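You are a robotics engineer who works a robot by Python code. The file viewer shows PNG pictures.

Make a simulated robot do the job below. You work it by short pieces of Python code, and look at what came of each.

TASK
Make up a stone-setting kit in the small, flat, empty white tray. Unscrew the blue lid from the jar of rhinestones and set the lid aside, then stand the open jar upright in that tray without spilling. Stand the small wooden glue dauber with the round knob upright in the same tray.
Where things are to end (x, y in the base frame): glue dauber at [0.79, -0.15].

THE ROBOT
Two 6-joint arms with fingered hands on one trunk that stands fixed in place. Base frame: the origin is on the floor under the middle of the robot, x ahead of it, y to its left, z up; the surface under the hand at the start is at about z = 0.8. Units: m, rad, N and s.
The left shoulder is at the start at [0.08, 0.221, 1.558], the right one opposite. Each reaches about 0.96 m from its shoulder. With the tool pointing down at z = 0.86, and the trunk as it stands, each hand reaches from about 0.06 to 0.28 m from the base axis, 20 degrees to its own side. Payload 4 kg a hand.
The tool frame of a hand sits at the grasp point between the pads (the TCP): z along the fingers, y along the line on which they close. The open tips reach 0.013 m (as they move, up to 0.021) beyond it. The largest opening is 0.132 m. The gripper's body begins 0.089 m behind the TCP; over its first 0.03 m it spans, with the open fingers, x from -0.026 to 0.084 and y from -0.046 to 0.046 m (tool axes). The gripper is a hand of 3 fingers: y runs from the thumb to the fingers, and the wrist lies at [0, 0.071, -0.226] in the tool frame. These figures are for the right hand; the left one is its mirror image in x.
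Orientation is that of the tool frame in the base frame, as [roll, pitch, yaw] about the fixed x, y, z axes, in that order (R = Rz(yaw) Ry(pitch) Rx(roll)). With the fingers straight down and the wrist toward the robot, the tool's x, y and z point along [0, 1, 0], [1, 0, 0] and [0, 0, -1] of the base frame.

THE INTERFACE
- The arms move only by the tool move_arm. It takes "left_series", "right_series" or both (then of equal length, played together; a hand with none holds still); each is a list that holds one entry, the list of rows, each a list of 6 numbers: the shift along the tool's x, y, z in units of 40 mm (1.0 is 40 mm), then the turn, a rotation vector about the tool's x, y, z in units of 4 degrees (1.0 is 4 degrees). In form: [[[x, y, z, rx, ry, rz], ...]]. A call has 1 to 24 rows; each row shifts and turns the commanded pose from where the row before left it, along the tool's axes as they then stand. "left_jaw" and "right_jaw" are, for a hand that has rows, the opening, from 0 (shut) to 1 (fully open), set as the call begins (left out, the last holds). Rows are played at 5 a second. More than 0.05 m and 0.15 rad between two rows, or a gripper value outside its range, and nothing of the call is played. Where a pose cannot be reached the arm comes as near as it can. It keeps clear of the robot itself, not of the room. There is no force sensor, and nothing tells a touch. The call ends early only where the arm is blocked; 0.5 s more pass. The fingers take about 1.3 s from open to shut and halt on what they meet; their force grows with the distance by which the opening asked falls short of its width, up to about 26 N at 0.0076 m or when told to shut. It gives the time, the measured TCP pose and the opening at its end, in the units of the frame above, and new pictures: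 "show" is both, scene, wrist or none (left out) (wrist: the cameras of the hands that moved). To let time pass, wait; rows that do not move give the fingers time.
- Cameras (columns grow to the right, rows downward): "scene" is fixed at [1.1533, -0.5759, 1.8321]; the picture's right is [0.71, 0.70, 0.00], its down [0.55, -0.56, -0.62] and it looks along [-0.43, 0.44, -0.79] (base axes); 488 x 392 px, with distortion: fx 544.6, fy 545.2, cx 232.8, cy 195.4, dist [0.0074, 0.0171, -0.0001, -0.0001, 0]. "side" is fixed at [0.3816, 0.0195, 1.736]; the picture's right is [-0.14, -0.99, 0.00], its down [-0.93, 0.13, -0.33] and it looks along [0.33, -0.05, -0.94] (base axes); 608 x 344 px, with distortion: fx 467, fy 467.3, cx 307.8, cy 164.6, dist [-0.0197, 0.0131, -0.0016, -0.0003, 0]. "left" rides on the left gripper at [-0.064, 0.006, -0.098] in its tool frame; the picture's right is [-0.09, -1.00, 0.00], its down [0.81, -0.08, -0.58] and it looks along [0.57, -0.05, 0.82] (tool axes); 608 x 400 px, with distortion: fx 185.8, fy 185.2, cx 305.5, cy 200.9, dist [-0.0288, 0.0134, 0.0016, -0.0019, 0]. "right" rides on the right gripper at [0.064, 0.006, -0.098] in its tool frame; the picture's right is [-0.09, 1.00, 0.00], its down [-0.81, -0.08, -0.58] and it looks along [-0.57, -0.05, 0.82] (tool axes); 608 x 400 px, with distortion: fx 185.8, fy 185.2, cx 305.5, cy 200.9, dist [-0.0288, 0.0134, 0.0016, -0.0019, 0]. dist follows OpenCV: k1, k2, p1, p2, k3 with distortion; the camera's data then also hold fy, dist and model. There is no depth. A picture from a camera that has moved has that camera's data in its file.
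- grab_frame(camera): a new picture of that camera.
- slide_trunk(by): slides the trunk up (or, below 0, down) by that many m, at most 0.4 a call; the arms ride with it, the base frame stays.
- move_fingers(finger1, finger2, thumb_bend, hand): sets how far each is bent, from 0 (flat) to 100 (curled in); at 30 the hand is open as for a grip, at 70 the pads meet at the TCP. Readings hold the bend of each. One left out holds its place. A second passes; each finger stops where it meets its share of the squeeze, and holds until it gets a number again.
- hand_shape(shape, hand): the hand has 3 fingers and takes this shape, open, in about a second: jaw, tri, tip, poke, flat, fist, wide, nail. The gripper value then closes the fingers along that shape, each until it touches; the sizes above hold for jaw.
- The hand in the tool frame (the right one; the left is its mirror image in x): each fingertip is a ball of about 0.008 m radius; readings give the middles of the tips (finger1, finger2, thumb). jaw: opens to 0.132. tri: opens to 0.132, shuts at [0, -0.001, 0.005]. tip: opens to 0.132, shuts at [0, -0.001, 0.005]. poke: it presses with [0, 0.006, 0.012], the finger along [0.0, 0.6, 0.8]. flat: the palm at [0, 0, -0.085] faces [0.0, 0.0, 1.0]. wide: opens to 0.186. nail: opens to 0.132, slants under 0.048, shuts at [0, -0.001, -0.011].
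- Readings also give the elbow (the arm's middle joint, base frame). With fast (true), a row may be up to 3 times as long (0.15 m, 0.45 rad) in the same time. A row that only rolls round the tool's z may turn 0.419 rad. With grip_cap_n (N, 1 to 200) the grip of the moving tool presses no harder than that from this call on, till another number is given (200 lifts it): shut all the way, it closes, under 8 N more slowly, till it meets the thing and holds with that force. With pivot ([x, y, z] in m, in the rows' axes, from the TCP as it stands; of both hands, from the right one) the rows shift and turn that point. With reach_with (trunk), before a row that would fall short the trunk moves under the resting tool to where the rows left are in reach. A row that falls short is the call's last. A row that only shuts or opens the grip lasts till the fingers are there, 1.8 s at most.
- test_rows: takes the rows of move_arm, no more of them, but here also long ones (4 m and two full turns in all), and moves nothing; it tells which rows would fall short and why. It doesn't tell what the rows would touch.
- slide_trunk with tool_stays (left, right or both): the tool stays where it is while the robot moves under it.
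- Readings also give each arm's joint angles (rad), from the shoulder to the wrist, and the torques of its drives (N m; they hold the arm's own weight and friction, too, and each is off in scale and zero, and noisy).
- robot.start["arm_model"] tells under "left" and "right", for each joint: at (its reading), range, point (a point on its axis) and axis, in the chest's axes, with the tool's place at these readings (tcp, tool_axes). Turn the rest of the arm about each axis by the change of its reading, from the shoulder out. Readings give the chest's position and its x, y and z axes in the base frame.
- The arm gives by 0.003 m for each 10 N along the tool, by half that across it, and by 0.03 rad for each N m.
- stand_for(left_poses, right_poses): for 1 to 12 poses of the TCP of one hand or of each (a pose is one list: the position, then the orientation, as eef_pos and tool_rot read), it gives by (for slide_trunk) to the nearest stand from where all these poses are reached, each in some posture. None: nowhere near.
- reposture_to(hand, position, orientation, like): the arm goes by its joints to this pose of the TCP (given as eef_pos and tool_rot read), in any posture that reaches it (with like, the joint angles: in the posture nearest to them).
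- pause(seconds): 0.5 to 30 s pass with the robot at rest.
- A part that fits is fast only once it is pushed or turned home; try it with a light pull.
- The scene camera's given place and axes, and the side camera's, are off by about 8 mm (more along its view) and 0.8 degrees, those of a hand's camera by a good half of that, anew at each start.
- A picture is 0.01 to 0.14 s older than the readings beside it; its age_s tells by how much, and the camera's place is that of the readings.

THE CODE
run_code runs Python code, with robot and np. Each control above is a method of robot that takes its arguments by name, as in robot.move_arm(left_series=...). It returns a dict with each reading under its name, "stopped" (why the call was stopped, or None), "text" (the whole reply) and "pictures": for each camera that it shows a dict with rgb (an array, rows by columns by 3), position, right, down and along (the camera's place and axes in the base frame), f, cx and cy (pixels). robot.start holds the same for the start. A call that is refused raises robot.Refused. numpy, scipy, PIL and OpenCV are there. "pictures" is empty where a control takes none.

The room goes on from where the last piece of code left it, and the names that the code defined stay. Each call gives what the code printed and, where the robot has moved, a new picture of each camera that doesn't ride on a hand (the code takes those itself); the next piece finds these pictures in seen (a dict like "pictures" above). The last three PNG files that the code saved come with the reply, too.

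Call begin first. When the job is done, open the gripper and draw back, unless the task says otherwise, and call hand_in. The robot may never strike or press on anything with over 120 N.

Request:
begin()

```text
The code runs in /workdir/runs/start0.
clock: 0.0
left_eef_pos: [0.6007, 0.2205, 0.941]
left_tool_rot: [-3.14, 0.001, 1.572]
left_finger_gap: 0.132
left_shape: jaw
left_bend: [30.0, 30.0, 30.0]
left_fingertips: [[-0.0119, 0.0736, 0.0047], [0.0124, 0.0738, 0.0048], [0.0003, -0.0749, 0.0045]]
left_joint angles: [0.0, 0.677, 0.0, 0.648, 0.0, -2.021, 0.0]
left_joint torques: [-0.7, 19.76, -1.69, 6.23, 0.0, -0.49, -0.21]
left_elbow: [0.3467, 0.2221, 1.2883]
right_eef_pos: [0.6002, -0.2202, 0.943]
right_tool_rot: [-3.139, 0.0, 1.571]
right_finger_gap: 0.1321
right_shape: jaw
right_bend: [30.0, 30.0, 30.0]
right_fingertips: [[0.012, 0.0742, 0.0048], [-0.0118, 0.0747, 0.0044], [-0.0001, -0.0757, 0.0034]]
right_joint angles: [0.0, 0.677, 0.0, 0.651, 0.0, -2.023, 0.0]
right_joint torques: [0.4, 19.27, 1.26, 6.47, -0.41, -0.52, 0.29]
right_elbow: [0.3429, -0.224, 1.2912]
trunk travel left (down, up): [-0.811, 0.029]
chest position: [0.0061, 0.0002, 1.5576]
chest axes: [[1.0, 0.0, -0.0036], [0.0, 1.0, 0.0], [0.0036, 0.0, 1.0]]
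at 0 s; pictures: scene, side
```

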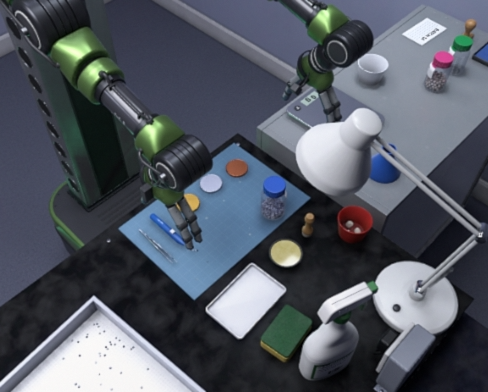

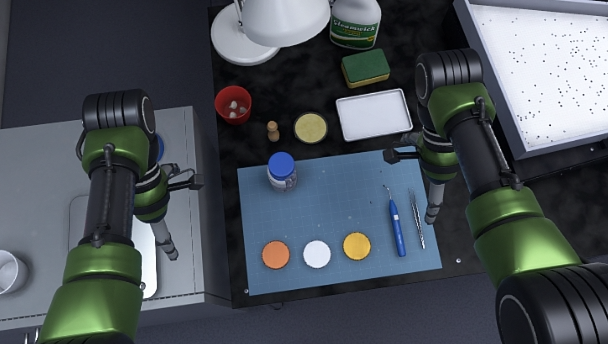

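```python
from PIL import Image
import cv2, json
print(robot.start.keys())
print(robot.start['arm_model'])
def save(p,name,scale=2,crop=None):
    im=Image.fromarray(p['rgb'])
    if crop: im=im.crop(crop)
    im=im.resize((int(im.width*scale),int(im.height*scale)),Image.LANCZOS); im.save(name)
P={}
for c in ['scene','side','left','right']:
    r=robot.grab_frame(camera=c)
    P[c]=r['pictures'][c]
    print(c,{k:v for k,v in P[c].items() if k!='rgb'})
save(P['scene'],'a.png',3)
save(P['side'],'b.png',2.5)
w=np.vstack([P['left']['rgb'],P['right']['rgb']]);Image.fromarray(w).resize((1216,1600),Image.LANCZOS).save('c.png')
```

```text
dict_keys(['stopped', 'text', 'clock', 'left_eef_pos', 'left_tool_rot', 'left_finger_gap', 'left_shape', 'left_bend', 'left_fingertips', 'left_joint angles', 'left_joint torques', 'left_elbow', 'right_eef_pos', 'right_tool_rot', 'right_finger_gap', 'right_shape', 'right_bend', 'right_fingertips', 'right_joint angles', 'right_joint torques', 'right_elbow', 'trunk travel left (down, up)', 'chest position', 'chest axes', 'pictures', 'arm_model'])
{'left': {'at': [-0.00017, 0.67736, 0.0, 0.64769, 0.00017, -2.02092, 0.00017], 'range': [[-1.8675, 1.8675], [-1.15192, 2.16421], [0.0, 0.0], [0.03491, 2.56563], [-2.86234, 2.86234], [-2.00713, 2.00713], [-3.00197, 3.00197]], 'point': [[0.074, 0.2208, 0.104], [0.0744, 0.2208, 0.0004], [0.1452, 0.2208, -0.087], [0.34, 0.2208, -0.2671], [0.4371, 0.2208, -0.3302], [0.6629, 0.2207, -0.3859], [0.6182, 0.2207, -0.4398]], 'axis': [[-0.0036, 0.0, 1.0], [-0.0002, -1.0, 0.0], [0.0, 0.0, 0.0], [-0.0002, -1.0, 0.0], [-0.9708, 0.0002, 0.2398], [-0.0002, -1.0, 0.0001], [0.6383, 0.0, 0.7698]], 'slides': [False, False, False, False, False, False, False], 'tcp': [0.5935, 0.2207, -0.612], 'tool_axes': [[0.0, 1.0, 0.0], [1.0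, 0.0, 0.0059], [0.0059, 0.0, -1.0]]}, 'right': {'at': [0.0, 0.67649, 0.0, 0.65136, -0.00017, -2.02353, 0.00017], 'range': [[-1.8675, 1.8675], [-1.15192, 2.16421], [0.0, 0.0], [0.03491, 2.56563], [-2.86234, 2.86234], [-2.00713, 2.00713], [-3.00197, 3.00197]], 'point': [[0.074, -0.2208, 0.104], [0.0744, -0.2208, 0.0004], [0.1452, -0.2208, -0.0871], [0.3397, -0.2208, -0.2673], [0.4371, -0.2208, -0.3301], [0.663, -0.2208, -0.3853], [0.6183, -0.2208, -0.4391]], 'axis': [[0.0036, 0.0, -1.0], [0.0, -1.0, 0.0], [0.0, 0.0, 0.0], [0.0, -1.0, 0.0], [0.9715, 0.0, -0.2371], [0.0001, -1.0, 0.0001], [-0.6382, -0.0001, -0.7698]], 'slides': [False, False, False, False, False, False, False], 'tcp': [0.5936, -0.2208, -0.6113], 'tool_axes': [[0.0, 1.0, -0.0002], [1.0, 0.0, 0.0059], [0.0059, -0.0002, -1.0]]}}
scene {'position': array([ 1.1533, -0.5759,  1.8321]), 'right': array([0.7103, 0.7039, 0.    ]), 'down': array([ 0.5538, -0.5588, -0.6173]), 'along': array([-0.4345,  0.4384, -0.7867]), 'f': 544.6, 'cx': 232.8, 'cy': 195.4, 'fy': 545.2, 'dist': array([ 0.0074,  0.0171, -0.0001, -0.0001,  0.    ]), 'model': 'radial', 'age_s': 0.103}
side {'position': array([0.3816, 0.0195, 1.736 ]), 'right': array([-0.139 , -0.9903,  0.    ]), 'down': array([-0.9339,  0.1311, -0.3327]), 'along': array([ 0.3294, -0.0462, -0.943 ]), 'f': 467.0, 'cx': 307.8, 'cy': 164.6, 'fy': 467.3, 'dist': array([-0.0197,  0.0131, -0.0016, -0.0003,  0.    ]), 'model': 'radial', 'age_s': 0.092}
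left {'position': array([0.6066, 0.1552, 1.0392]), 'right': array([-9.956e-01, -9.350e-02,  4.000e-04]), 'down': array([-0.0763,  0.8142,  0.5756]), 'along': array([-0.0542,  0.573 , -0.8178]), 'f': 185.8, 'cx': 305.5, 'cy': 200.9, 'fy': 185.2, 'dist': array([-0.0288,  0.0134,  0.0016, -0.0019,  0.    ]), 'model': 'radial', 'age_s': 0.083}
right {'position': array([ 0.6064, -0.1578,  1.0407]), 'right': array([ 9.957e-01, -9.270e-02, -8.000e-04]), 'down': array([-0.0753, -0.8142,  0.5757]), 'along': array([-0.054 , -0.5733, -0.8176]), 'f': 185.8, 'cx': 305.5, 'cy': 200.9, 'fy': 185.2, 'dist': array([-0.0288,  0.0134,  0.0016, -0.0019,  0.    ]), 'model': 'radial', 'age_s': 0.088}
at 0 s; pictures: a.png, b.png, c.png
```

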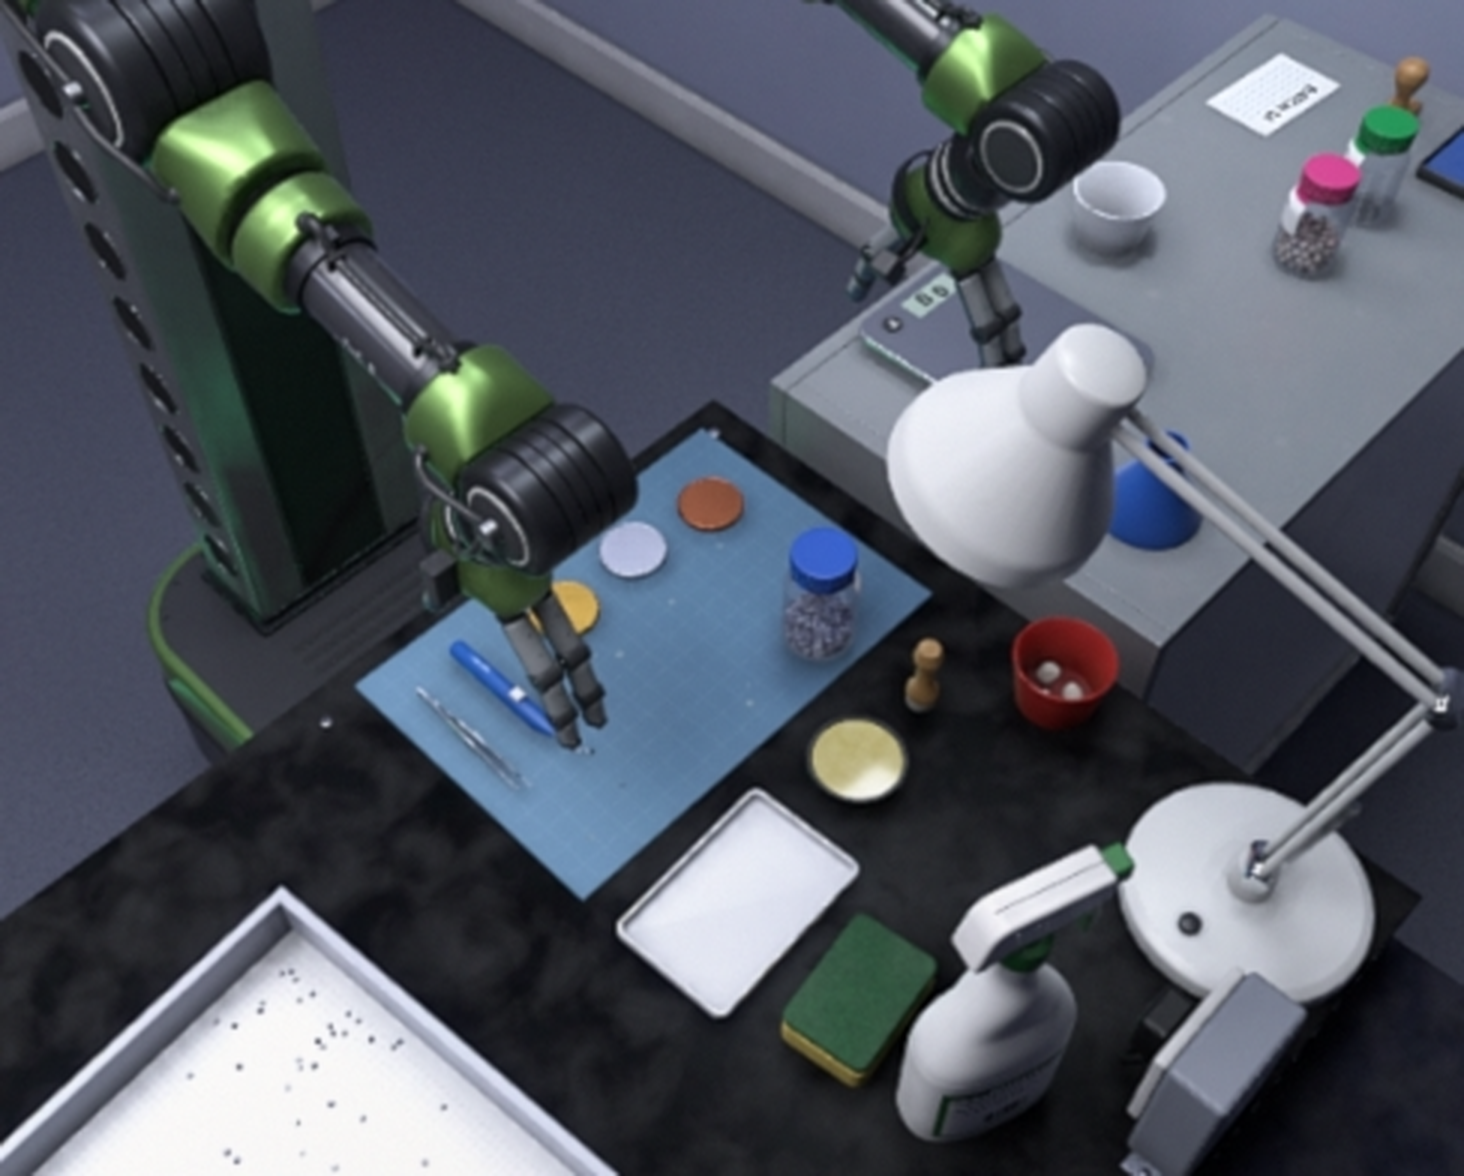

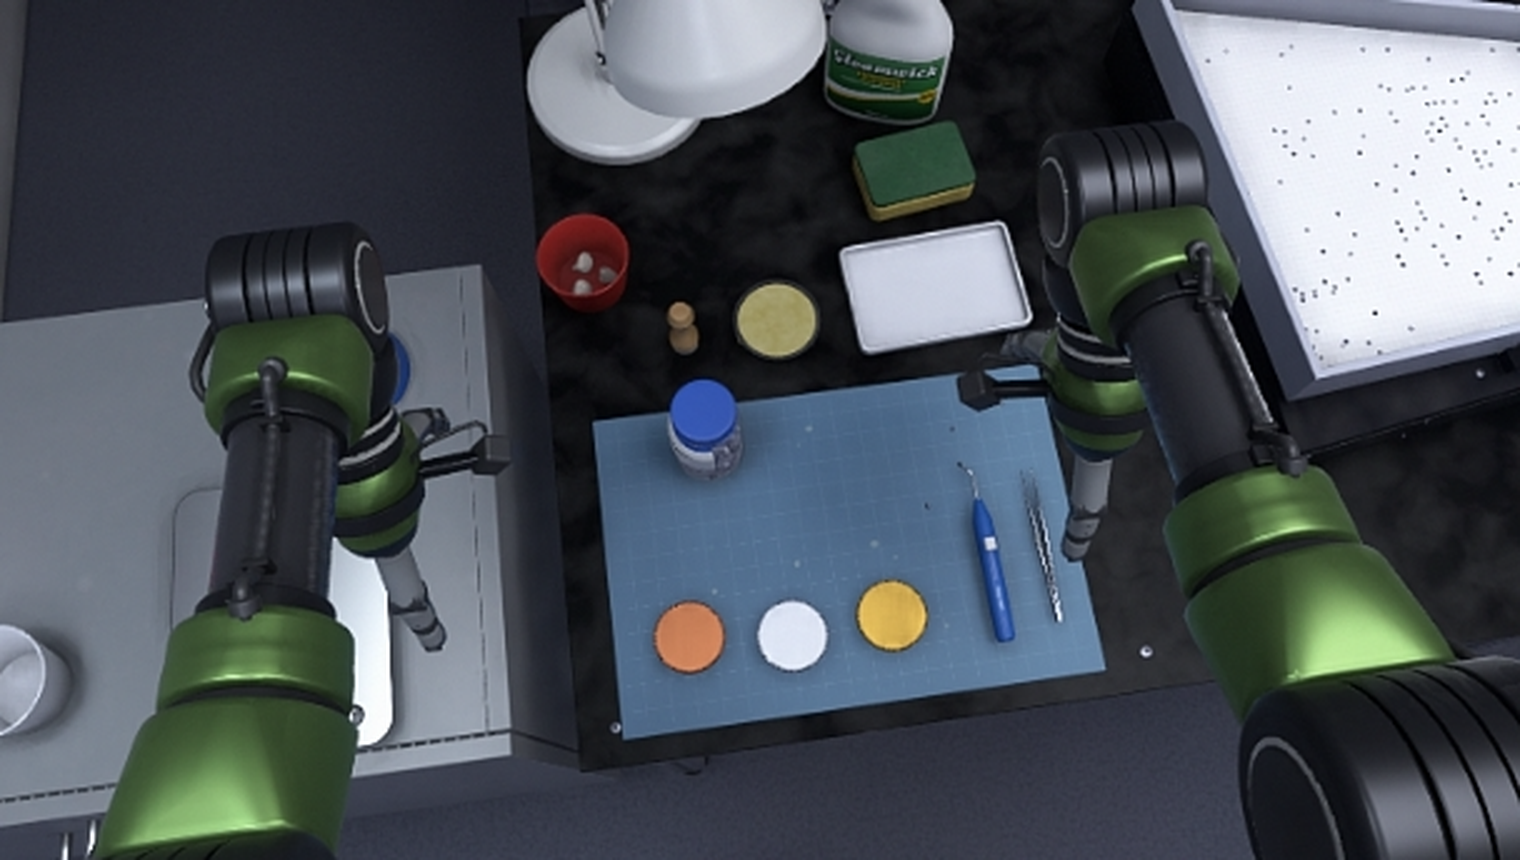

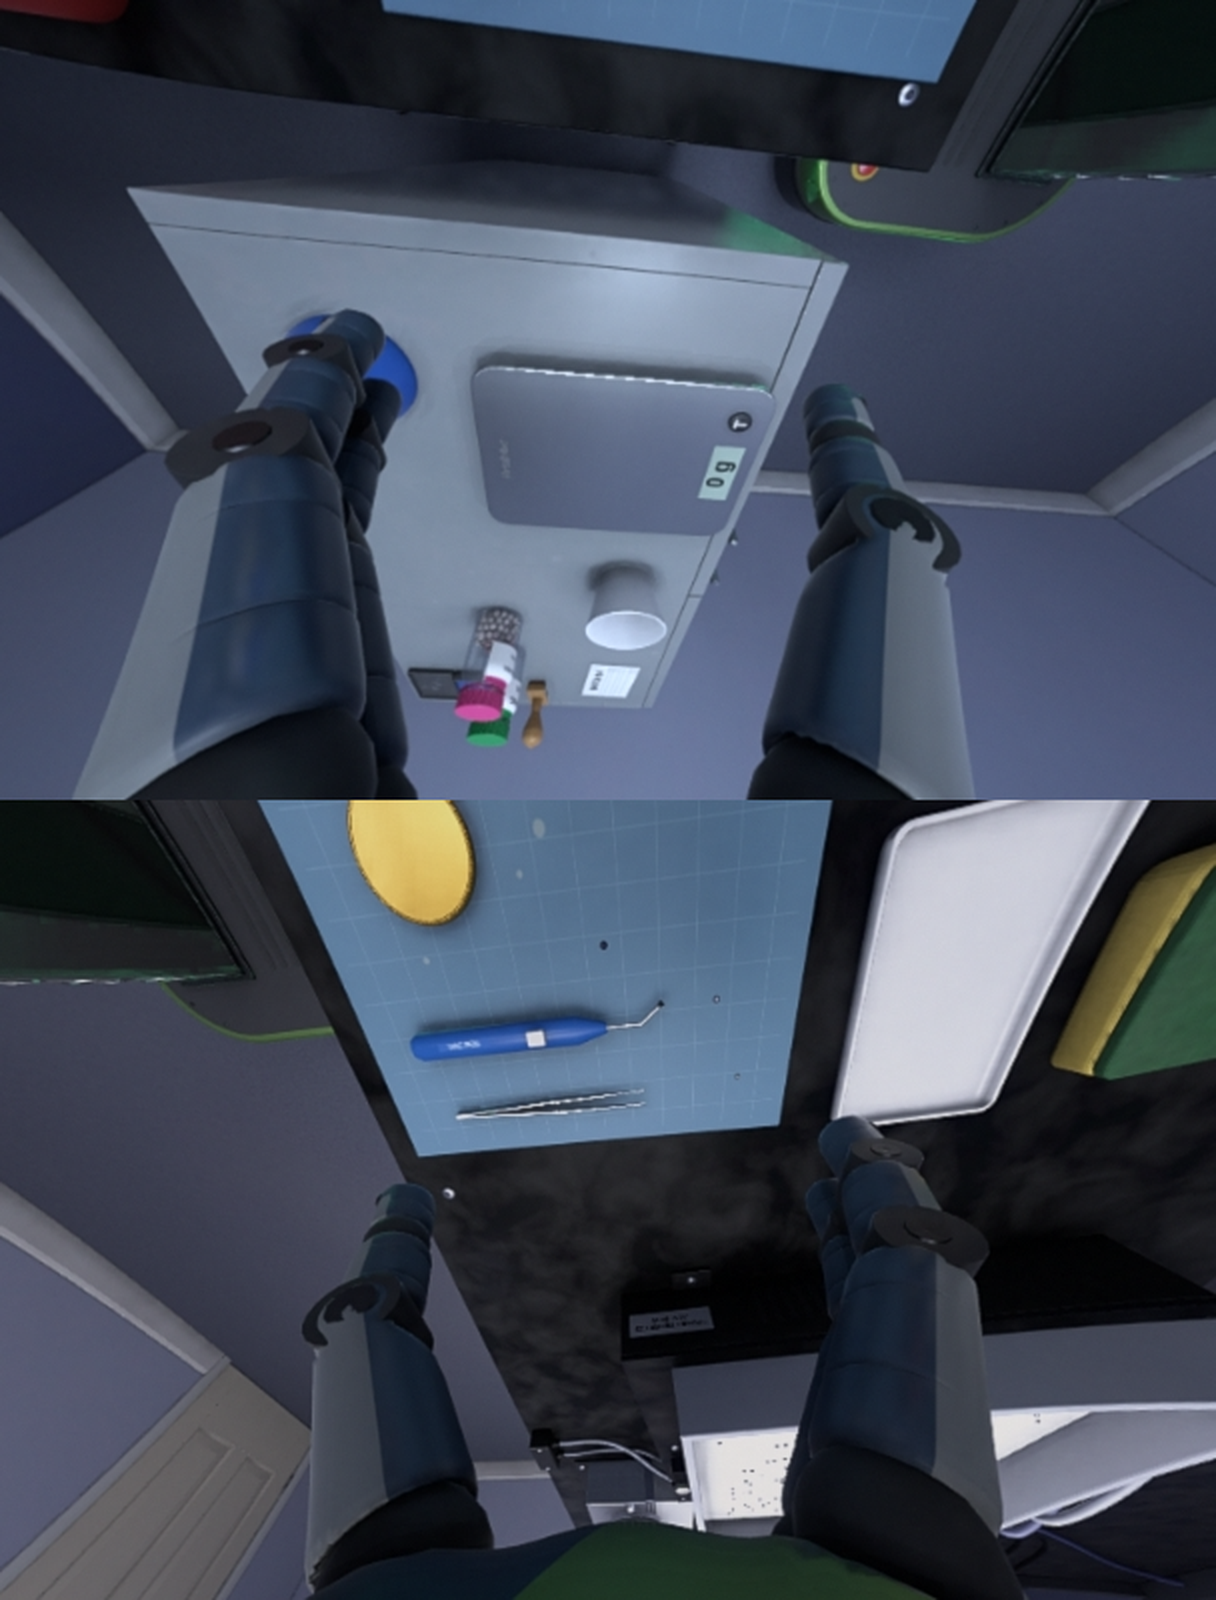

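```python
from scipy.spatial.transform import Rotation as Rot
from scipy.optimize import least_squares
def K(p): return np.array([[p['f'],0,p['cx']],[0,p.get('fy',p['f']),p['cy']],[0,0,1.]])
def Rc(p): return np.array([p['right'],p['down'],p['along']])
def ray(p,u,v):
    x=cv2.undistortPoints(np.array([[[u,v]]],float),K(p),np.array(p['dist'],float))[0,0]
    d=Rc(p).T@np.array([x[0],x[1],1]); return np.array(p['position']),d/np.linalg.norm(d)
def proj(p,X):
    X=np.atleast_2d(np.array(X,float)); Xc=(X-p['position'])@Rc(p).T
    return cv2.projectPoints(Xc,np.zeros(3),np.zeros(3),K(p),np.array(p['dist'],float))[0][:,0]
def onz(p,u,v,z):
    o,d=ray(p,u,v); return o+d*(z-o[2])/d[2]
def tri(*obs):
    A=np.zeros((3,3));b=np.zeros(3);rs=[]
    for p,u,v in obs:
        o,d=ray(p,u,v);M=np.eye(3)-np.outer(d,d);A+=M;b+=M@o;rs.append((o,M))
    X=np.linalg.solve(A,b)
    return X.round(4),[round(float(np.linalg.norm(M@(X-o))),4) for o,M in rs]
np.set_printoptions(precision=4,suppress=True,linewidth=160)
def S(u,v): return (P['scene'],(u+.5)/3-.5,(v+.5)/3-.5)
def D(u,v): return (P['side'],(u+.5)/2.5-.5,(v+.5)/2.5-.5)
def Rr(u,v): return (P['right'],(u+.5)/2-.5,(v-800+.5)/2-.5)
def Ll(u,v): return (P['left'],(u+.5)/2-.5,(v+.5)/2-.5)
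print('lid top',tri(S(824,552),D(703,410)))
print('knob',tri(S(928,653),D(681,316)))
print('dauber base',tri(S(921,703),D(684,343)))
print('mat corner fl',tri(S(931,595),D(593,421)))
print('mat corner nl',tri(S(705,430),D(624,739),Ll(938,81)))
print('mat corner nr',tri(S(356,686),D(1104,669),Rr(418,1156)))
print('mat corner fr',tri(S(583,899),Rr(779,1125)))
print('orange',tri(S(711,503),D(689,636)))
print('white',tri(S(633,549),D(792,635)))
print('dish',tri(S(857,759),D(776,319)))
print('tray nl',tri(S(755,789),D(864,353)))
print('tray fl',tri(S(860,868),D(839,250)))
print('tray fr',tri(S(720,1018),D(1005,221)))
print('tray nr',tri(S(617,929),D(1033,322)))
print('red cup',tri(S(1065,657),D(583,259)))
print('screw',tri(S(326,722),D(1146,651),Rr(449,1193)))
print('screw',tri(S(713,433),D(616,728),Ll(908,94)))
for z in [1.05,1.1,1.15,1.2]:
    print(z,onz(*S(995,480),z),onz(*D(715,30),z))
```

```text
lid top (array([0.6818, 0.0293, 0.9029]), [0.0005, 0.0005])
knob (array([0.7795, 0.0378, 0.8631]), [0.0006, 0.0006])
dauber base (array([0.7819, 0.0387, 0.8   ]), [0.0003, 0.0003])
mat corner fl (array([0.721 , 0.1233, 0.8013]), [0.0002, 0.0002])
mat corner nl (array([0.4607, 0.12  , 0.8091]), [0.0087, 0.004, 0.0072])
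mat corner nr (array([ 0.4622, -0.2594,  0.8081]), [0.007, 0.0057, 0.008])
mat corner fr (array([ 0.7162, -0.2623,  0.8052]), [0.0088, 0.0088])
orange (array([0.5301, 0.0648, 0.8059]), [0.0013, 0.0013])
white (array([ 0.5198, -0.0158,  0.8065]), [0.0017, 0.0017])
dish (array([ 0.7862, -0.0422,  0.8166]), [0.0001, 0.0001])
tray nl (array([ 0.7477, -0.1116,  0.8109]), [0.0015, 0.0015])
tray fl (array([ 0.8455, -0.1065,  0.8137]), [0.0003, 0.0003])
tray fr (array([ 0.853 , -0.2558,  0.816 ]), [0.0015, 0.0015])
tray nr (array([ 0.7564, -0.2595,  0.8121]), [0.0031, 0.0031])
red cup (array([0.8489, 0.114 , 0.8506]), [0.0006, 0.0006])
screw (array([ 0.4714, -0.2947,  0.8062]), [0.0065, 0.005, 0.0063])
screw (array([0.4688, 0.1248, 0.8063]), [0.0064, 0.0038, 0.0061])
1.05 [0.7946 0.0554 1.05  ] [ 0.9093 -0.0152  1.05  ]
1.1 [0.8175 0.015  1.1   ] [ 0.8709 -0.0127  1.1   ]
1.15 [ 0.8404 -0.0253  1.15  ] [ 0.8324 -0.0102  1.15  ]
1.2 [ 0.8634 -0.0657  1.2   ] [ 0.7939 -0.0076  1.2   ]
at 0 s; pictures: none, as the robot has not moved
```

```python
AM=robot.start['arm_model']
last=dict(robot.start)
IDX=[0,1,3,4,5,6]
def chest(r=None):
    r=r or last
    return np.array(r['chest position']),np.array(r['chest axes']).T
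def fk(h,q,ch=None,full=False):
    m=AM[h];cp,cR=ch or chest()
    R=np.eye(3);t=np.zeros(3);pts=[];axs=[]
    for i in range(7):
        a=np.array(m['axis'][i]);p=np.array(m['point'][i])
        pts.append(cp+cR@(R@p+t));axs.append(cR@R@a)
        if np.linalg.norm(a)<.5: continue
        Ri=Rot.from_rotvec(a/np.linalg.norm(a)*(q[i]-m['at'][i])).as_matrix()
        t=t+R@(p-Ri@p);R=R@Ri
    T=np.array(m['tool_axes']).T
    U,_,Vt=np.linalg.svd(T);T=U@Vt
    pos=cp+cR@(R@np.array(m['tcp'])+t);Rm=cR@R@T
    return (pos,Rm,np.array(pts),np.array(axs)) if full else (pos,Rm)
def ik(h,pos,R,q0,ch=None,lim=True):
    q=np.array(q0,float);rg=np.array(AM[h]['range'])
    for it in range(60):
        p,Rm,pts,axs=fk(h,q,ch,True)
        e=np.r_[pos-p,0.3*Rot.from_matrix(R@Rm.T).as_rotvec()]
        if np.linalg.norm(e)<1e-5:break
        J=np.array([np.r_[np.cross(axs[i],p-pts[i]),0.3*axs[i]] for i in IDX]).T
        dq=np.linalg.solve(J.T@J+1e-5*np.eye(6),J.T@e)
        dq*=min(1,0.4/np.abs(dq).max())
        q[IDX]+=dq
        if lim:q=np.clip(q,rg[:,0],rg[:,1])
    return q,np.linalg.norm(e)
def pose(h,r=None):
    r=r or last
    return np.array(r[h+'_eef_pos']),Rot.from_euler('xyz',r[h+'_tool_rot']).as_matrix()
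for h in ['left','right']:
    print(fk(h,last[h+'_joint angles']),pose(h))
save(P['scene'],'a.png',8,(245,160,345,275))
save(P['side'],'b.png',8,(230,100,350,205))
save(P['scene'],'c.png',5,(280,90,488,330))
```

```text
(array([0.5973, 0.221 , 0.9434]), array([[ 0.    ,  1.    ,  0.0022],
       [ 1.    , -0.    ,  0.0001],
       [ 0.0001,  0.0022, -1.    ]])) (array([0.6007, 0.2205, 0.941 ]), array([[-0.0012,  1.    , -0.0016],
       [ 1.    ,  0.0012, -0.001 ],
       [-0.001 , -0.0016, -1.    ]]))
(array([ 0.5978, -0.2205,  0.9443]), array([[-0.0001,  1.    ,  0.003 ],
       [ 1.    ,  0.0001,  0.0001],
       [ 0.0001,  0.003 , -1.    ]])) (array([ 0.6002, -0.2202,  0.943 ]), array([[-0.0002,  1.    , -0.0026],
       [ 1.    ,  0.0002, -0.    ],
       [ 0.    , -0.0026, -1.    ]]))
at 0 s; pictures: a.png, b.png, c.png
```

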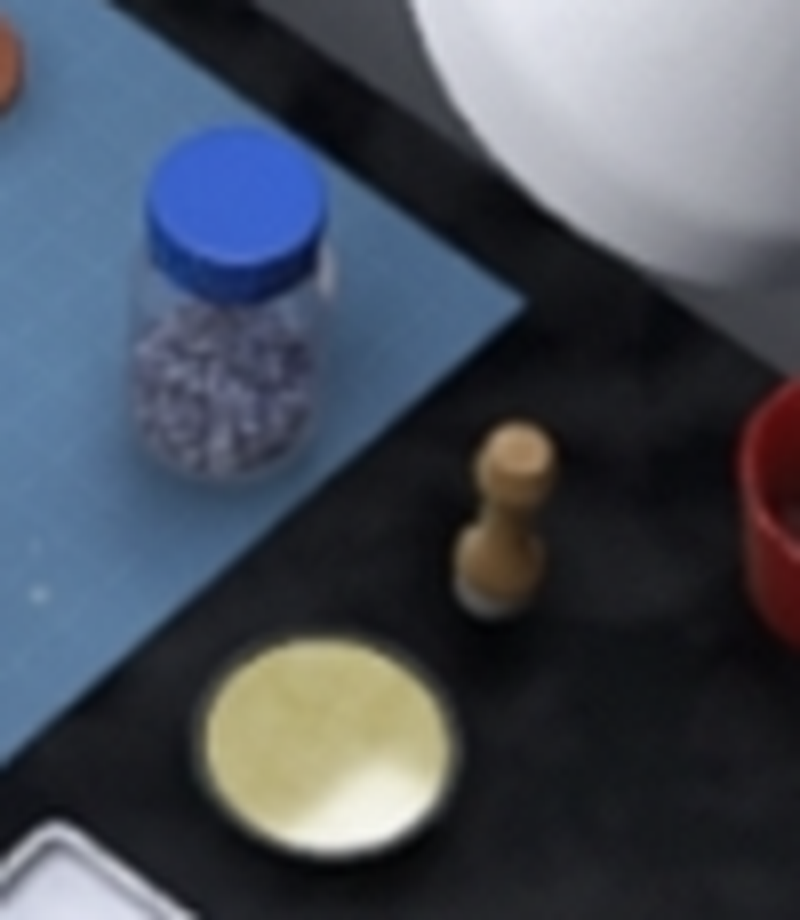

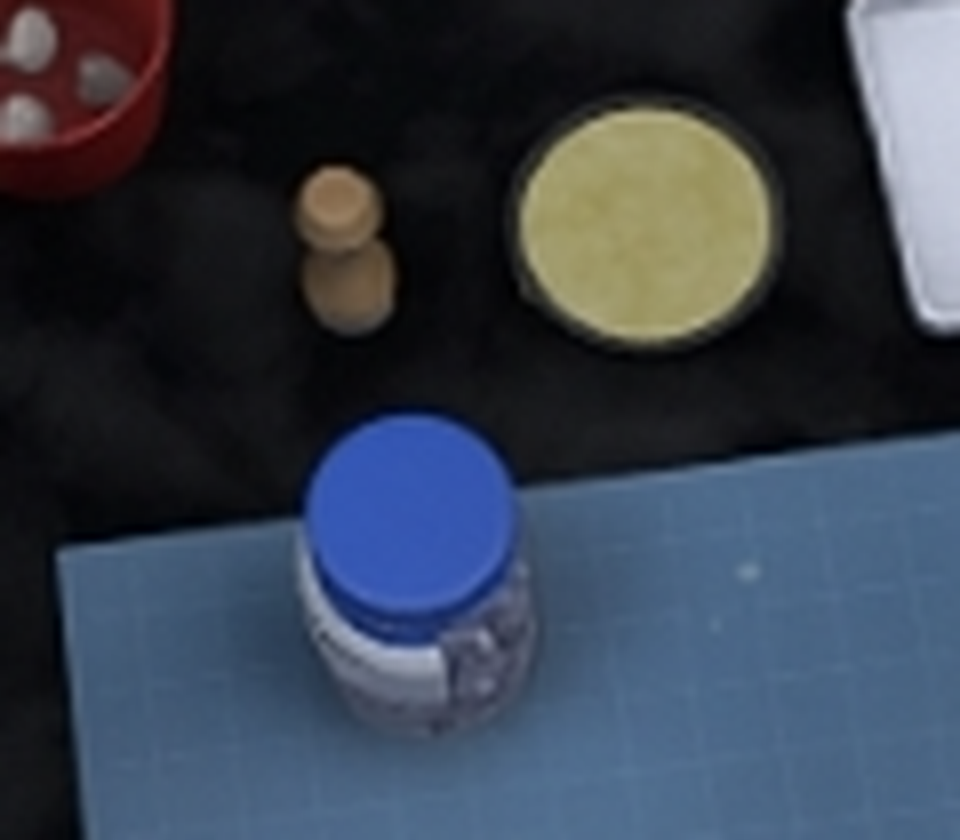

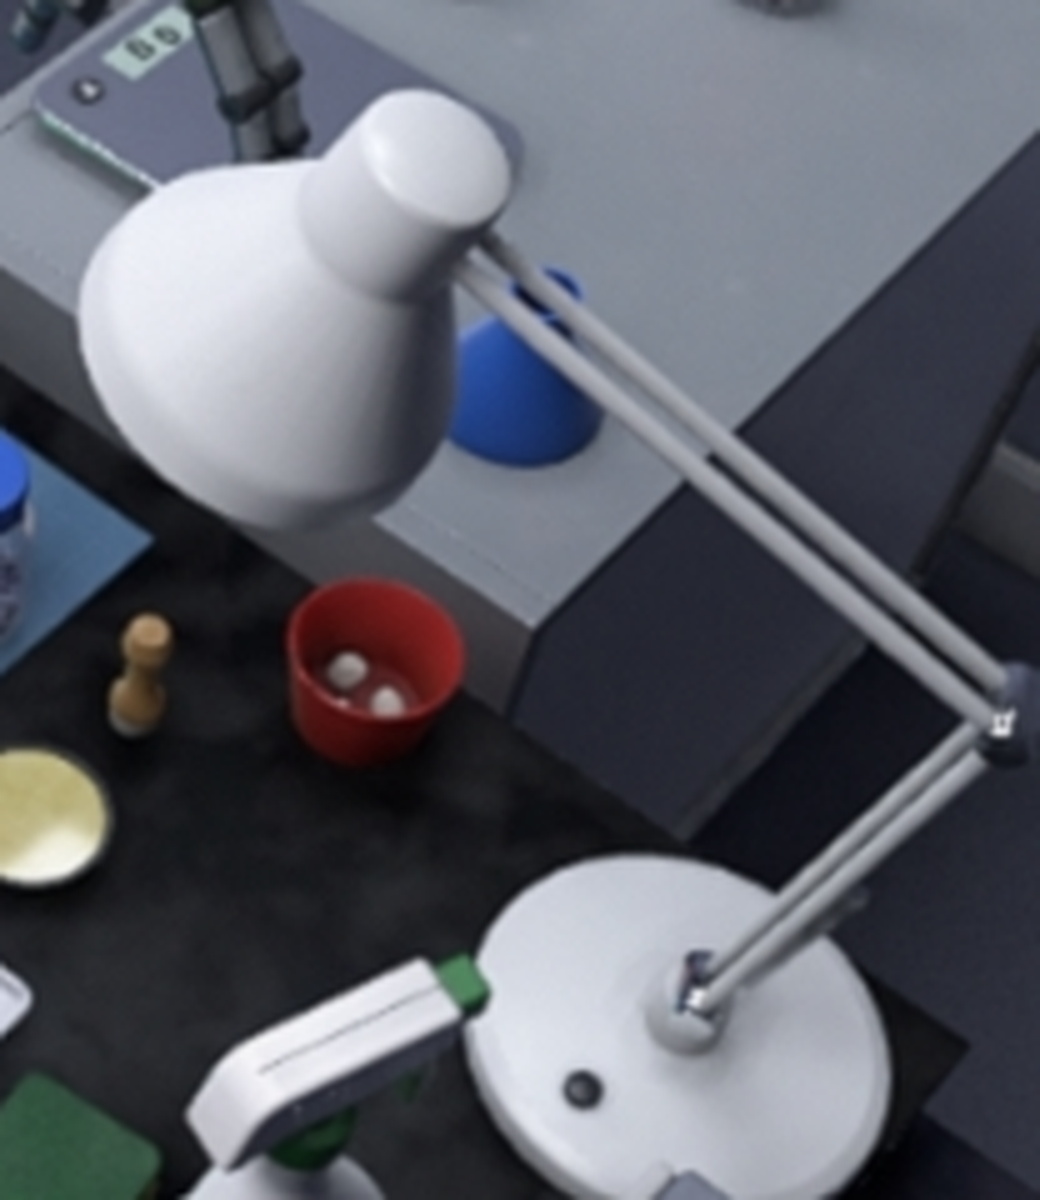

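```python
print('bigtray corner top',tri(S(282,888),D(1318,378)))
print('cab corner',tri(S(771,381),D(511,755),Ll(848,264)), tri(S(1161,643),D(481,265),Ll(128,188)))
def Rside(h,psi,th):
    psi,th=np.radians([psi,th])
    z=np.array([np.cos(th)*np.cos(psi),np.cos(th)*np.sin(psi),-np.sin(th)])
    x=np.array([np.sin(th)*np.cos(psi),np.sin(th)*np.sin(psi),np.cos(th)])
    if h=='left':x=-x
    return np.c_[x,np.cross(z,x),z]
def Rdown(a):
    # a: azimuth (deg) of tool y (towards the two fingers)
    a=np.radians(a);y=np.array([np.cos(a),np.sin(a),0]);z=np.array([0,0,-1.])
    return np.c_[np.cross(y,z),y,z]
def allik(h,pos,R,ch=None):
    out=[]
    for q5 in [-2,-0.7,0.7,2]:
      for q6 in [-1,1]:
        for q7 in [-2,0,2]:
            q,e=ik(h,pos,R,[0,.7,0,.8,q5,q6,q7],ch)
            if e<1e-3 and not any(np.abs(q-o).max()<.05 for o in out): out.append(q)
    return out
cp0,cR0=chest()
J=np.array([0.682,0.029])
for dz in [0,-0.15]:
    ch=(cp0+[0,0,dz],cR0)
    print('dz',dz)
    for psi in [0,30,60,90]:
        print(' R side',psi,[q.round(2) for q in allik('right',np.r_[J,.84],Rside('right',psi,15),ch)])
    for psi in [0,20]:
        print(' R tray',psi,[q.round(2) for q in allik('right',np.r_[.805,-.217,.85],Rside('right',psi,15),ch)])
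    for a in range(0,360,30):
        print(' L down',a,[q.round(2) for q in allik('left',np.r_[J,.905],Rdown(a),ch)])
```

```text
bigtray corner top (array([ 0.6352, -0.4226,  0.9304]), [0.0043, 0.0043])
cab corner (array([0.4595, 0.2067, 0.8035]), [0.0065, 0.0039, 0.0072]) (array([0.8787, 0.2071, 0.801 ]), [0.0048, 0.0029, 0.0075])
dz 0
 R side 0 []
 R side 30 []
 R side 60 []
 R side 90 []
 R tray 0 []
 R tray 20 []
 L down 0 []
 L down 30 []
 L down 60 []
 L down 90 []
 L down 120 [array([-0.23,  0.84,  0.  ,  0.21,  0.81, -0.7 ,  1.78]), array([-0.23,  0.84,  0.  ,  0.21, -2.33,  0.7 , -1.37])]
 L down 150 [array([-0.28,  0.63,  0.  ,  0.62, -2.86,  0.58, -0.43]), array([-0.28,  0.63,  0.  ,  0.62,  0.28, -0.58,  2.72])]
 L down 180 [array([-0.35,  0.64,  0.  ,  0.6 , -0.4 , -0.6 , -2.54]), array([-0.35,  0.64,  0.  ,  0.6 ,  2.75,  0.6 ,  0.6 ])]
 L down 210 []
 L down 240 []
 L down 270 []
 L down 300 []
 L down 330 []
dz -0.15
 R side 0 [array([-0.44,  0.21,  0.  ,  1.03,  2.01, -0.3 , -0.35]), array([-0.44,  0.2 ,  0.  ,  1.03, -1.13,  0.3 ,  2.79])]
 R side 30 [array([-0.18,  0.32,  0.  ,  0.86,  1.57, -1.03, -0.17]), array([-0.18,  0.32,  0.  ,  0.86, -1.57,  1.03,  2.98])]
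 R side 60 []
 R side 90 []
 R tray 0 [array([ 0.13,  0.57,  0.  ,  0.48,  1.77, -0.85, -0.35]), array([ 0.13,  0.57,  0.  ,  0.48, -1.37,  0.85,  2.79])]
 R tray 20 []
 L down 0 []
 L down 30 []
 L down 60 [array([-0.2 ,  0.88,  0.  ,  0.61,  0.66, -1.71,  1.27]), array([-0.2 ,  0.88,  0.  ,  0.61, -2.48,  1.71, -1.87])]
 L down 90 [array([-0.2 ,  0.7 ,  0.  ,  0.94,  0.68, -1.5 ,  1.77]), array([-0.2 ,  0.7 ,  0.  ,  0.94, -2.46,  1.5 , -1.37])]
 L down 120 [array([-0.23,  0.58,  0.  ,  1.15, -2.62,  1.25, -0.86]), array([-0.23,  0.58,  0.  ,  1.15,  0.52, -1.25,  2.28])]
 L down 150 [array([-0.28,  0.52,  0.  ,  1.25,  0.17, -1.09,  2.87])]
 L down 180 [array([-0.35,  0.53,  0.  ,  1.24, -0.25, -1.11, -2.76])]
 L down 210 [array([-0.4 ,  0.6 ,  0.  ,  1.12, -0.56, -1.29, -2.18]), array([-0.4 ,  0.6 ,  0.  ,  1.12,  2.58,  1.29,  0.96])]
 L down 240 [array([-0.42,  0.72,  0.  ,  0.9 , -0.69, -1.54, -1.68]), array([-0.42,  0.72,  0.  ,  0.9 ,  2.45,  1.54,  1.46])]
 L down 270 [array([-0.41,  0.92,  0.  ,  0.52, -0.64, -1.73, -1.17]), array([-0.41,  0.92,  0.  ,  0.52,  2.5 ,  1.73,  1.97])]
 L down 300 []
 L down 330 []
at 0 s; pictures: none, as the robot has not moved
```

```python
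def okik(h,pos,R,q0,ch):
    q,e=ik(h,pos,R,q0,ch);return q.round(2) if e<1e-3 else None
for dz in [-0.12,-0.16,-0.2,-0.25]:
    ch=(cp0+[0,0,dz],cR0)
    print('dz',dz)
    for Jx in [(0.682,0.029),(0.61,0.0)]:
        print(' J',Jx)
        for psi in [0,15]:
            print('  R side',psi,okik('right',np.r_[Jx,.84],Rside('right',psi,15),[-.3,.3,0,1,1.8,-.6,-.3],ch))
        l=[a for a in range(0,180,5) if okik('left',np.r_[Jx,.905],Rdown(a),[-.2,.7,0,.9,.6,-1.5,1.7],ch) is not None]
        l2=[a for a in range(0,180,5) if okik('left',np.r_[Jx,.96],Rdown(a),[-.2,.7,0,.9,.6,-1.5,1.7],ch) is not None]
        print('  L range',l[0],l[-1],' high',l2[0],l2[-1])
    print(' tray',okik('right',np.r_[.805,-.217,.85],Rside('right',0,15),[0,.3,0,1,1.8,-.6,-.3],ch))
print(robot.test_rows(left_series=[[[0,0,0,0,0,-22.5]]])['text'])
```

```text
dz -0.12
 J (0.682, 0.029)
  R side 0 [-0.44  0.26  0.    0.84  2.31 -0.37 -0.66]
  R side 15 [-0.3   0.28  0.    0.81  1.84 -0.69 -0.34]
  L range 60 155  high 40 155
 J (0.61, 0.0)
  R side 0 [-0.45  0.02  0.    1.17  2.17 -0.32 -0.51]
  R side 15 [-0.28  0.03  0.    1.15  1.73 -0.69 -0.2 ]
  L range 25 150  high 50 150
 tray None
dz -0.16
 J (0.682, 0.029)
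  R side 0 [-0.44  0.19  0.    1.08  1.9  -0.29 -0.23]
  R side 15 [-0.3   0.21  0.    1.06  1.64 -0.67 -0.08]
  L range 45 155  high 20 155
 J (0.61, 0.0)
  R side 0 [-0.45 -0.04  0.    1.35  1.75 -0.27 -0.07]
  R side 15 [-0.28 -0.02  0.    1.34  1.57 -0.68  0.01]
  L range 45 150  high 60 145
 tray [ 0.13  0.52  0.    0.6   1.71 -0.84 -0.26]
dz -0.2
 J (0.682, 0.029)
  R side 0 [-0.44  0.15  0.    1.26  1.42 -0.28  0.27]
  R side 15 [-0.3   0.16  0.    1.24  1.46 -0.67  0.15]
  L range 25 155  high 55 150
 J (0.61, 0.0)
  R side 0 [-0.45 -0.07  0.    1.51  1.3  -0.27  0.4 ]
  R side 15 [-0.28 -0.06  0.    1.49  1.42 -0.69  0.2 ]
  L range 55 150  high 65 145
 tray [ 0.13  0.43  0.    0.89  1.53 -0.83  0.  ]
dz -0.25
 J (0.682, 0.029)
  R side 0 [-0.44  0.12  0.    1.44  0.96 -0.34  0.75]
  R side 15 [-0.3   0.13  0.    1.43  1.27 -0.7   0.39]
  L range 55 150  high 65 150
 J (0.61, 0.0)
  R side 0 [-0.45 -0.09  0.    1.68  0.88 -0.34  0.84]
  R side 15 [-0.28 -0.08  0.    1.67  1.25 -0.73  0.42]
  L range 65 145  high 75 145
 tray [ 0.13  0.38  0.    1.12  1.37 -0.85  0.24]
every row is in reach
left fingertips at the last pose, as now bent (base frame): [[0.61, 0.295, 0.938], [0.586, 0.295, 0.938], [0.598, 0.146, 0.939]]
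at 0 s; pictures: scene, side
```

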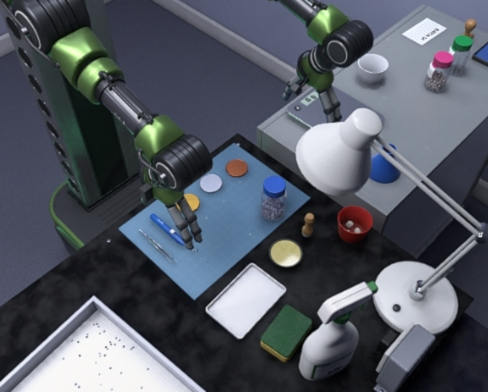

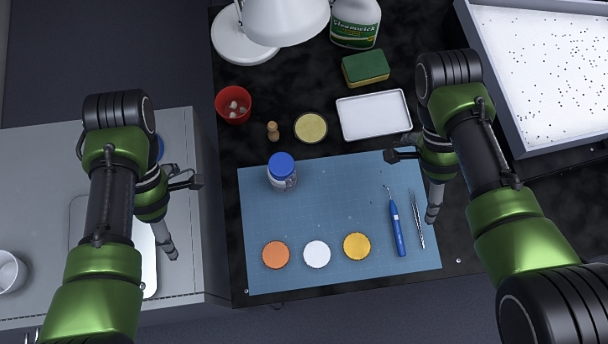

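```python
CMD={h:pose(h) for h in ['left','right']}
def upd(r):
    global last
    for k,v in r.items():
        if k not in('pictures','text'): last[k]=v
    if r.get('stopped'): print('STOPPED',r['stopped'],r['text'][:600])
    return r
def path(p0,R0,p1,R1,step=0.02,rstep=6,n=None):
    rv=Rot.from_matrix(R0.T@R1).as_rotvec()
    n=n or max(1,int(np.ceil(max(np.linalg.norm(p1-p0)/step,np.degrees(np.linalg.norm(rv))/rstep)-1e-9)))
    return [(p0+(p1-p0)*i/n,R0@Rot.from_rotvec(rv*i/n).as_matrix()) for i in range(1,n+1)]
def rows_of(p0,R0,ps):
    rows=[]
    for p,R in ps:
        rows.append([float(x) for x in np.r_[R0.T@(p-p0)/0.04,np.degrees(Rot.from_matrix(R0.T@R).as_rotvec())/4]]);p0,R0=p,R
    return rows
def dry(h,ps,verbose=True,every=3):
    q=np.array(last[h+'_joint angles']);worst=0;jump=0
    for i,(p,R) in enumerate(ps):
        qn,e=ik(h,p,R,q);jump=max(jump,np.abs(qn-q).max());q=qn;worst=max(worst,e)
        if verbose and (i%every==0 or i==len(ps)-1):
            pts=fk(h,q,None,True)[2];print(i,q.round(2),round(e,4),'wrist',pts[5].round(3),'elbow',pts[3].round(2))
    return worst,jump
def st(h):
    p,R=pose(h);cp,cR=CMD[h]
    print(h,'pos',p,'err mm',((p-cp)*1000).round(1),'rot err deg',np.degrees(Rot.from_matrix(R@cR.T).as_rotvec()).round(2),'gap',last[h+'_finger_gap'],'q',np.round(last[h+'_joint angles'],2),'chest z',last['chest position'][2])
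def play(h,ps,jaw=None,**kw):
    for i in range(0,len(ps),24):
        part=ps[i:i+24]
        a={h+'_series':[rows_of(*CMD[h],part)]}
        if jaw is not None and i==0:a[h+'_jaw']=float(jaw)
        r=upd(robot.move_arm(**a,**kw))
        CMD[h]=part[-1]
        if r.get('stopped'):
            CMD[h]=pose(h);st(h);raise RuntimeError('stopped')
    st(h);return r
def go(h,p=None,R=None,jaw=None,step=0.02,rstep=6,**kw):
    p0,R0=CMD[h];p=p0 if p is None else np.array(p,float);R=R0 if R is None else R
    ps=path(p0,R0,p,R,step,rstep)
    w,j=dry(h,ps,False)
    if w>0.006 or j>0.6: raise RuntimeError(f'dry fail {w} {j}')
    return play(h,ps,jaw,**kw)
def grab(c): return robot.grab_frame(camera=c)['pictures'][c]
psL=path(*CMD['left'],np.array([0.60,0.22,0.96]),Rdown(120))
print(dry('left',psL))
psR=path(*CMD['right'],np.array([0.58,-0.13,0.98]),Rside('right',20,30))
print(dry('right',psR))
print(robot.test_rows(left_series=[rows_of(*CMD['left'],psL)])['text'])
print(robot.test_rows(right_series=[rows_of(*CMD['right'],psR)])['text'])
```

```text
0 [ 0.01  0.71  0.    0.59  0.07 -1.99  0.1 ] 0.0 wrist [0.671 0.228 1.168] elbow [0.35 0.22 1.3 ]
3 [ 0.05  0.67  0.    0.67  0.26 -1.99  0.4 ] 0.0 wrist [0.665 0.249 1.17 ] elbow [0.34 0.23 1.29]
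6 [ 0.08  0.61  0.    0.79  0.43 -1.95  0.7 ] 0.0 wrist [0.653 0.268 1.173] elbow [0.32 0.24 1.27]
9 [ 0.11  0.53  0.    0.92  0.57 -1.86  0.99] 0.0 wrist [0.636 0.282 1.176] elbow [0.3  0.25 1.25]
12 [ 0.13  0.46  0.    1.05  0.66 -1.74  1.27] 0.0 wrist [0.615 0.29  1.179] elbow [0.28 0.25 1.24]
15 [ 0.13  0.38  0.    1.17  0.7  -1.58  1.54] 0.0 wrist [0.593 0.291 1.182] elbow [0.25 0.24 1.22]
18 [ 0.13  0.31  0.    1.29  0.67 -1.41  1.81] 0.0 wrist [0.571 0.285 1.185] elbow [0.23 0.24 1.21]
19 [ 0.12  0.29  0.    1.32  0.65 -1.35  1.91] 0.0 wrist [0.565 0.281 1.186] elbow [0.22 0.24 1.21]
(np.float64(1.9953583747310576e-06), np.float64(0.10058611466402428))
0 [ 0.02  0.63  0.    0.75  0.09 -2.01  0.04] 0.0097 wrist [ 0.66  -0.233  1.173] elbow [ 0.33 -0.23  1.28]
3 [ 0.08  0.46  0.    1.05  0.36 -2.01  0.19] 0.0027 wrist [ 0.617 -0.265  1.178] elbow [ 0.28 -0.24  1.24]
6 [ 0.14  0.3   0.    1.26  0.61 -1.89  0.32] 0.0 wrist [ 0.565 -0.287  1.169] elbow [ 0.23 -0.24  1.21]
9 [ 0.17  0.15  0.    1.4   0.83 -1.69  0.39] 0.0 wrist [ 0.509 -0.293  1.147] elbow [ 0.17 -0.24  1.19]
12 [ 0.16  0.01  0.    1.48  1.04 -1.42  0.39] 0.0 wrist [ 0.454 -0.281  1.117] elbow [ 0.12 -0.23  1.18]
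14 [ 0.13 -0.07  0.    1.5   1.21 -1.21  0.34] 0.0 wrist [ 0.421 -0.263  1.093] elbow [ 0.09 -0.22  1.18]
(np.float64(0.013045889967650957), np.float64(0.11728674238287928))
every row is in reach
left fingertips at the last pose, as now bent (base frame): [[0.572, 0.291, 0.956], [0.551, 0.279, 0.956], [0.636, 0.156, 0.957]]
right hand would fall short: row 1, 2, 3 (row 1: joint 5 at its end (1 is at the shoulder); short by 0.006 m and 0.087 rad; another posture of the arm reaches the last pose; with reach_with the robot looks for a place from which the rows are in reach)
right fingertips at the last pose, as now bent (base frame): [[0.613, -0.197, 0.989], [0.602, -0.201, 0.968], [0.556, -0.059, 0.979]]
at 0 s; pictures: scene, side
```

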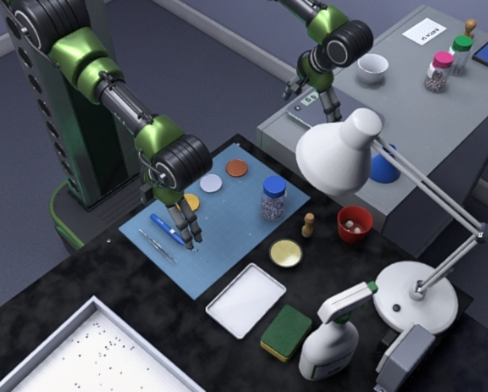

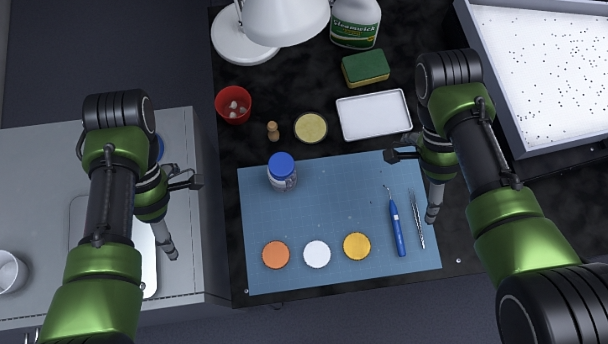

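```python
def Rb(ax,deg): return Rot.from_euler(ax,deg,degrees=True).as_matrix()
play('left',psL)
go('right',[0.60,-0.21,0.955],Rb('y',-20)@Rdown(0))
go('right',[0.60,-0.12,0.98],Rside('right',20,35))
V=[]
def snap(c,name=None,scale=2):
    p=grab(c);p['tcp']=pose(c) if c in('left','right') else None;p['cam']=c;V.append(p)
    if name:save(p,name,scale)
    print('view',len(V)-1,c,p['position']);return p
for c in P: P[c]['cam']=c;P[c]['tcp']=pose(c,robot.start) if c in('left','right') else None
snap('right','a.png',2.5);snap('left','b.png',2.5)
```

```text
left pos [0.6005 0.2199 0.9608] err mm [ 0.5 -0.1  0.8] rot err deg [0.23 0.13 0.11] gap 0.132 q [ 0.12  0.28  0.    1.34  0.65 -1.36  1.92] chest z 1.5578
Traceback (most recent call last):
  File "code7", line 4, in <module>
    go('right',[0.60,-0.21,0.955],Rb('y',-20)@Rdown(0))
    ~~^^^^^^^^^^^^^^^^^^^^^^^^^^^^^^^^^^^^^^^^^^^^^^^^^
  File "code6", line 42, in go
    if w>0.006 or j>0.6: raise RuntimeError(f'dry fail {w} {j}')
                         ^^^^^^^^^^^^^^^^^^^^^^^^^^^^^^^^^^^^^^^
RuntimeError: dry fail 0.0061773158958690864 0.1739660075399172
at 5 s; pictures: scene, side
```

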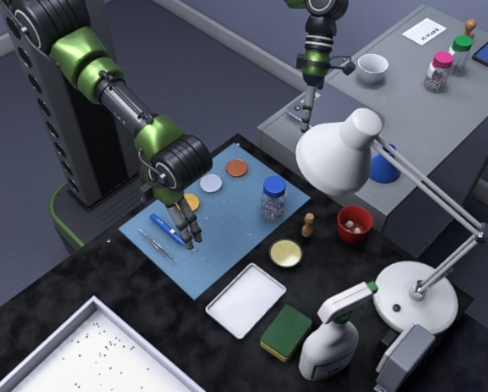

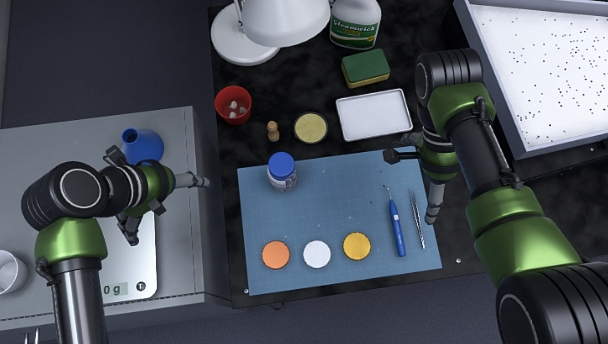

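```python
go('right',[0.68,-0.21,0.945],Rb('y',-20)@Rdown(0))
ps=path(*CMD['right'],np.array([0.62,-0.12,0.98]),Rside('right',20,35));print(dry('right',ps))
go('right',[0.62,-0.12,0.98],Rside('right',20,35))
V=[]
def snap(c,name=None,scale=2):
    p=grab(c);p['tcp']=pose(c) if c in('left','right') else None;p['cam']=c;V.append(p)
    if name:save(p,name,scale)
    print('view',len(V)-1,c,p['position']);return p
for c in P: P[c]['cam']=c;P[c]['tcp']=pose(c,robot.start) if c in('left','right') else None
snap('right','a.png',2.5);snap('left','b.png',2.5)
```

```text
right pos [ 0.6791 -0.2107  0.9447] err mm [-0.9 -0.7 -0.3] rot err deg [-0.11 -0.26  0.01] gap 0.1321 q [-0.02  0.64  0.    0.77  0.   -1.74  0.02] chest z 1.5578
0 [-0.    0.62  0.    0.78  0.09 -1.73  0.06] 0.0 wrist [ 0.66  -0.22   1.183] elbow [ 0.33 -0.22  1.28]
3 [ 0.04  0.49  0.    1.01  0.35 -1.73  0.19] 0.0 wrist [ 0.624 -0.245  1.18 ] elbow [ 0.29 -0.23  1.24]
6 [ 0.08  0.35  0.    1.18  0.59 -1.65  0.32] 0.0 wrist [ 0.582 -0.261  1.168] elbow [ 0.24 -0.23  1.22]
9 [ 0.1   0.22  0.    1.3   0.82 -1.5   0.42] 0.0 wrist [ 0.535 -0.266  1.146] elbow [ 0.2  -0.23  1.2 ]
12 [ 0.09  0.09  0.    1.39  1.05 -1.29  0.47] 0.0 wrist [ 0.486 -0.256  1.119] elbow [ 0.15 -0.23  1.19]
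13 [ 0.08  0.05  0.    1.4   1.13 -1.21  0.47] 0.0 wrist [ 0.471 -0.25   1.109] elbow [ 0.14 -0.22  1.19]
(np.float64(4.7103542968658846e-06), np.float64(0.08661568002335693))
right pos [ 0.6189 -0.122   0.9827] err mm [-1.1 -2.   2.7] rot err deg [-0.06 -0.09 -0.18] gap 0.1321 q [ 0.08  0.04  0.    1.44  1.12 -1.21  0.48] chest z 1.5581
view 0 right [ 0.5811 -0.1425  1.0919]
view 1 left [0.6526 0.2564 1.0574]
at 11 s; pictures: scene, side, a.png, b.png
```

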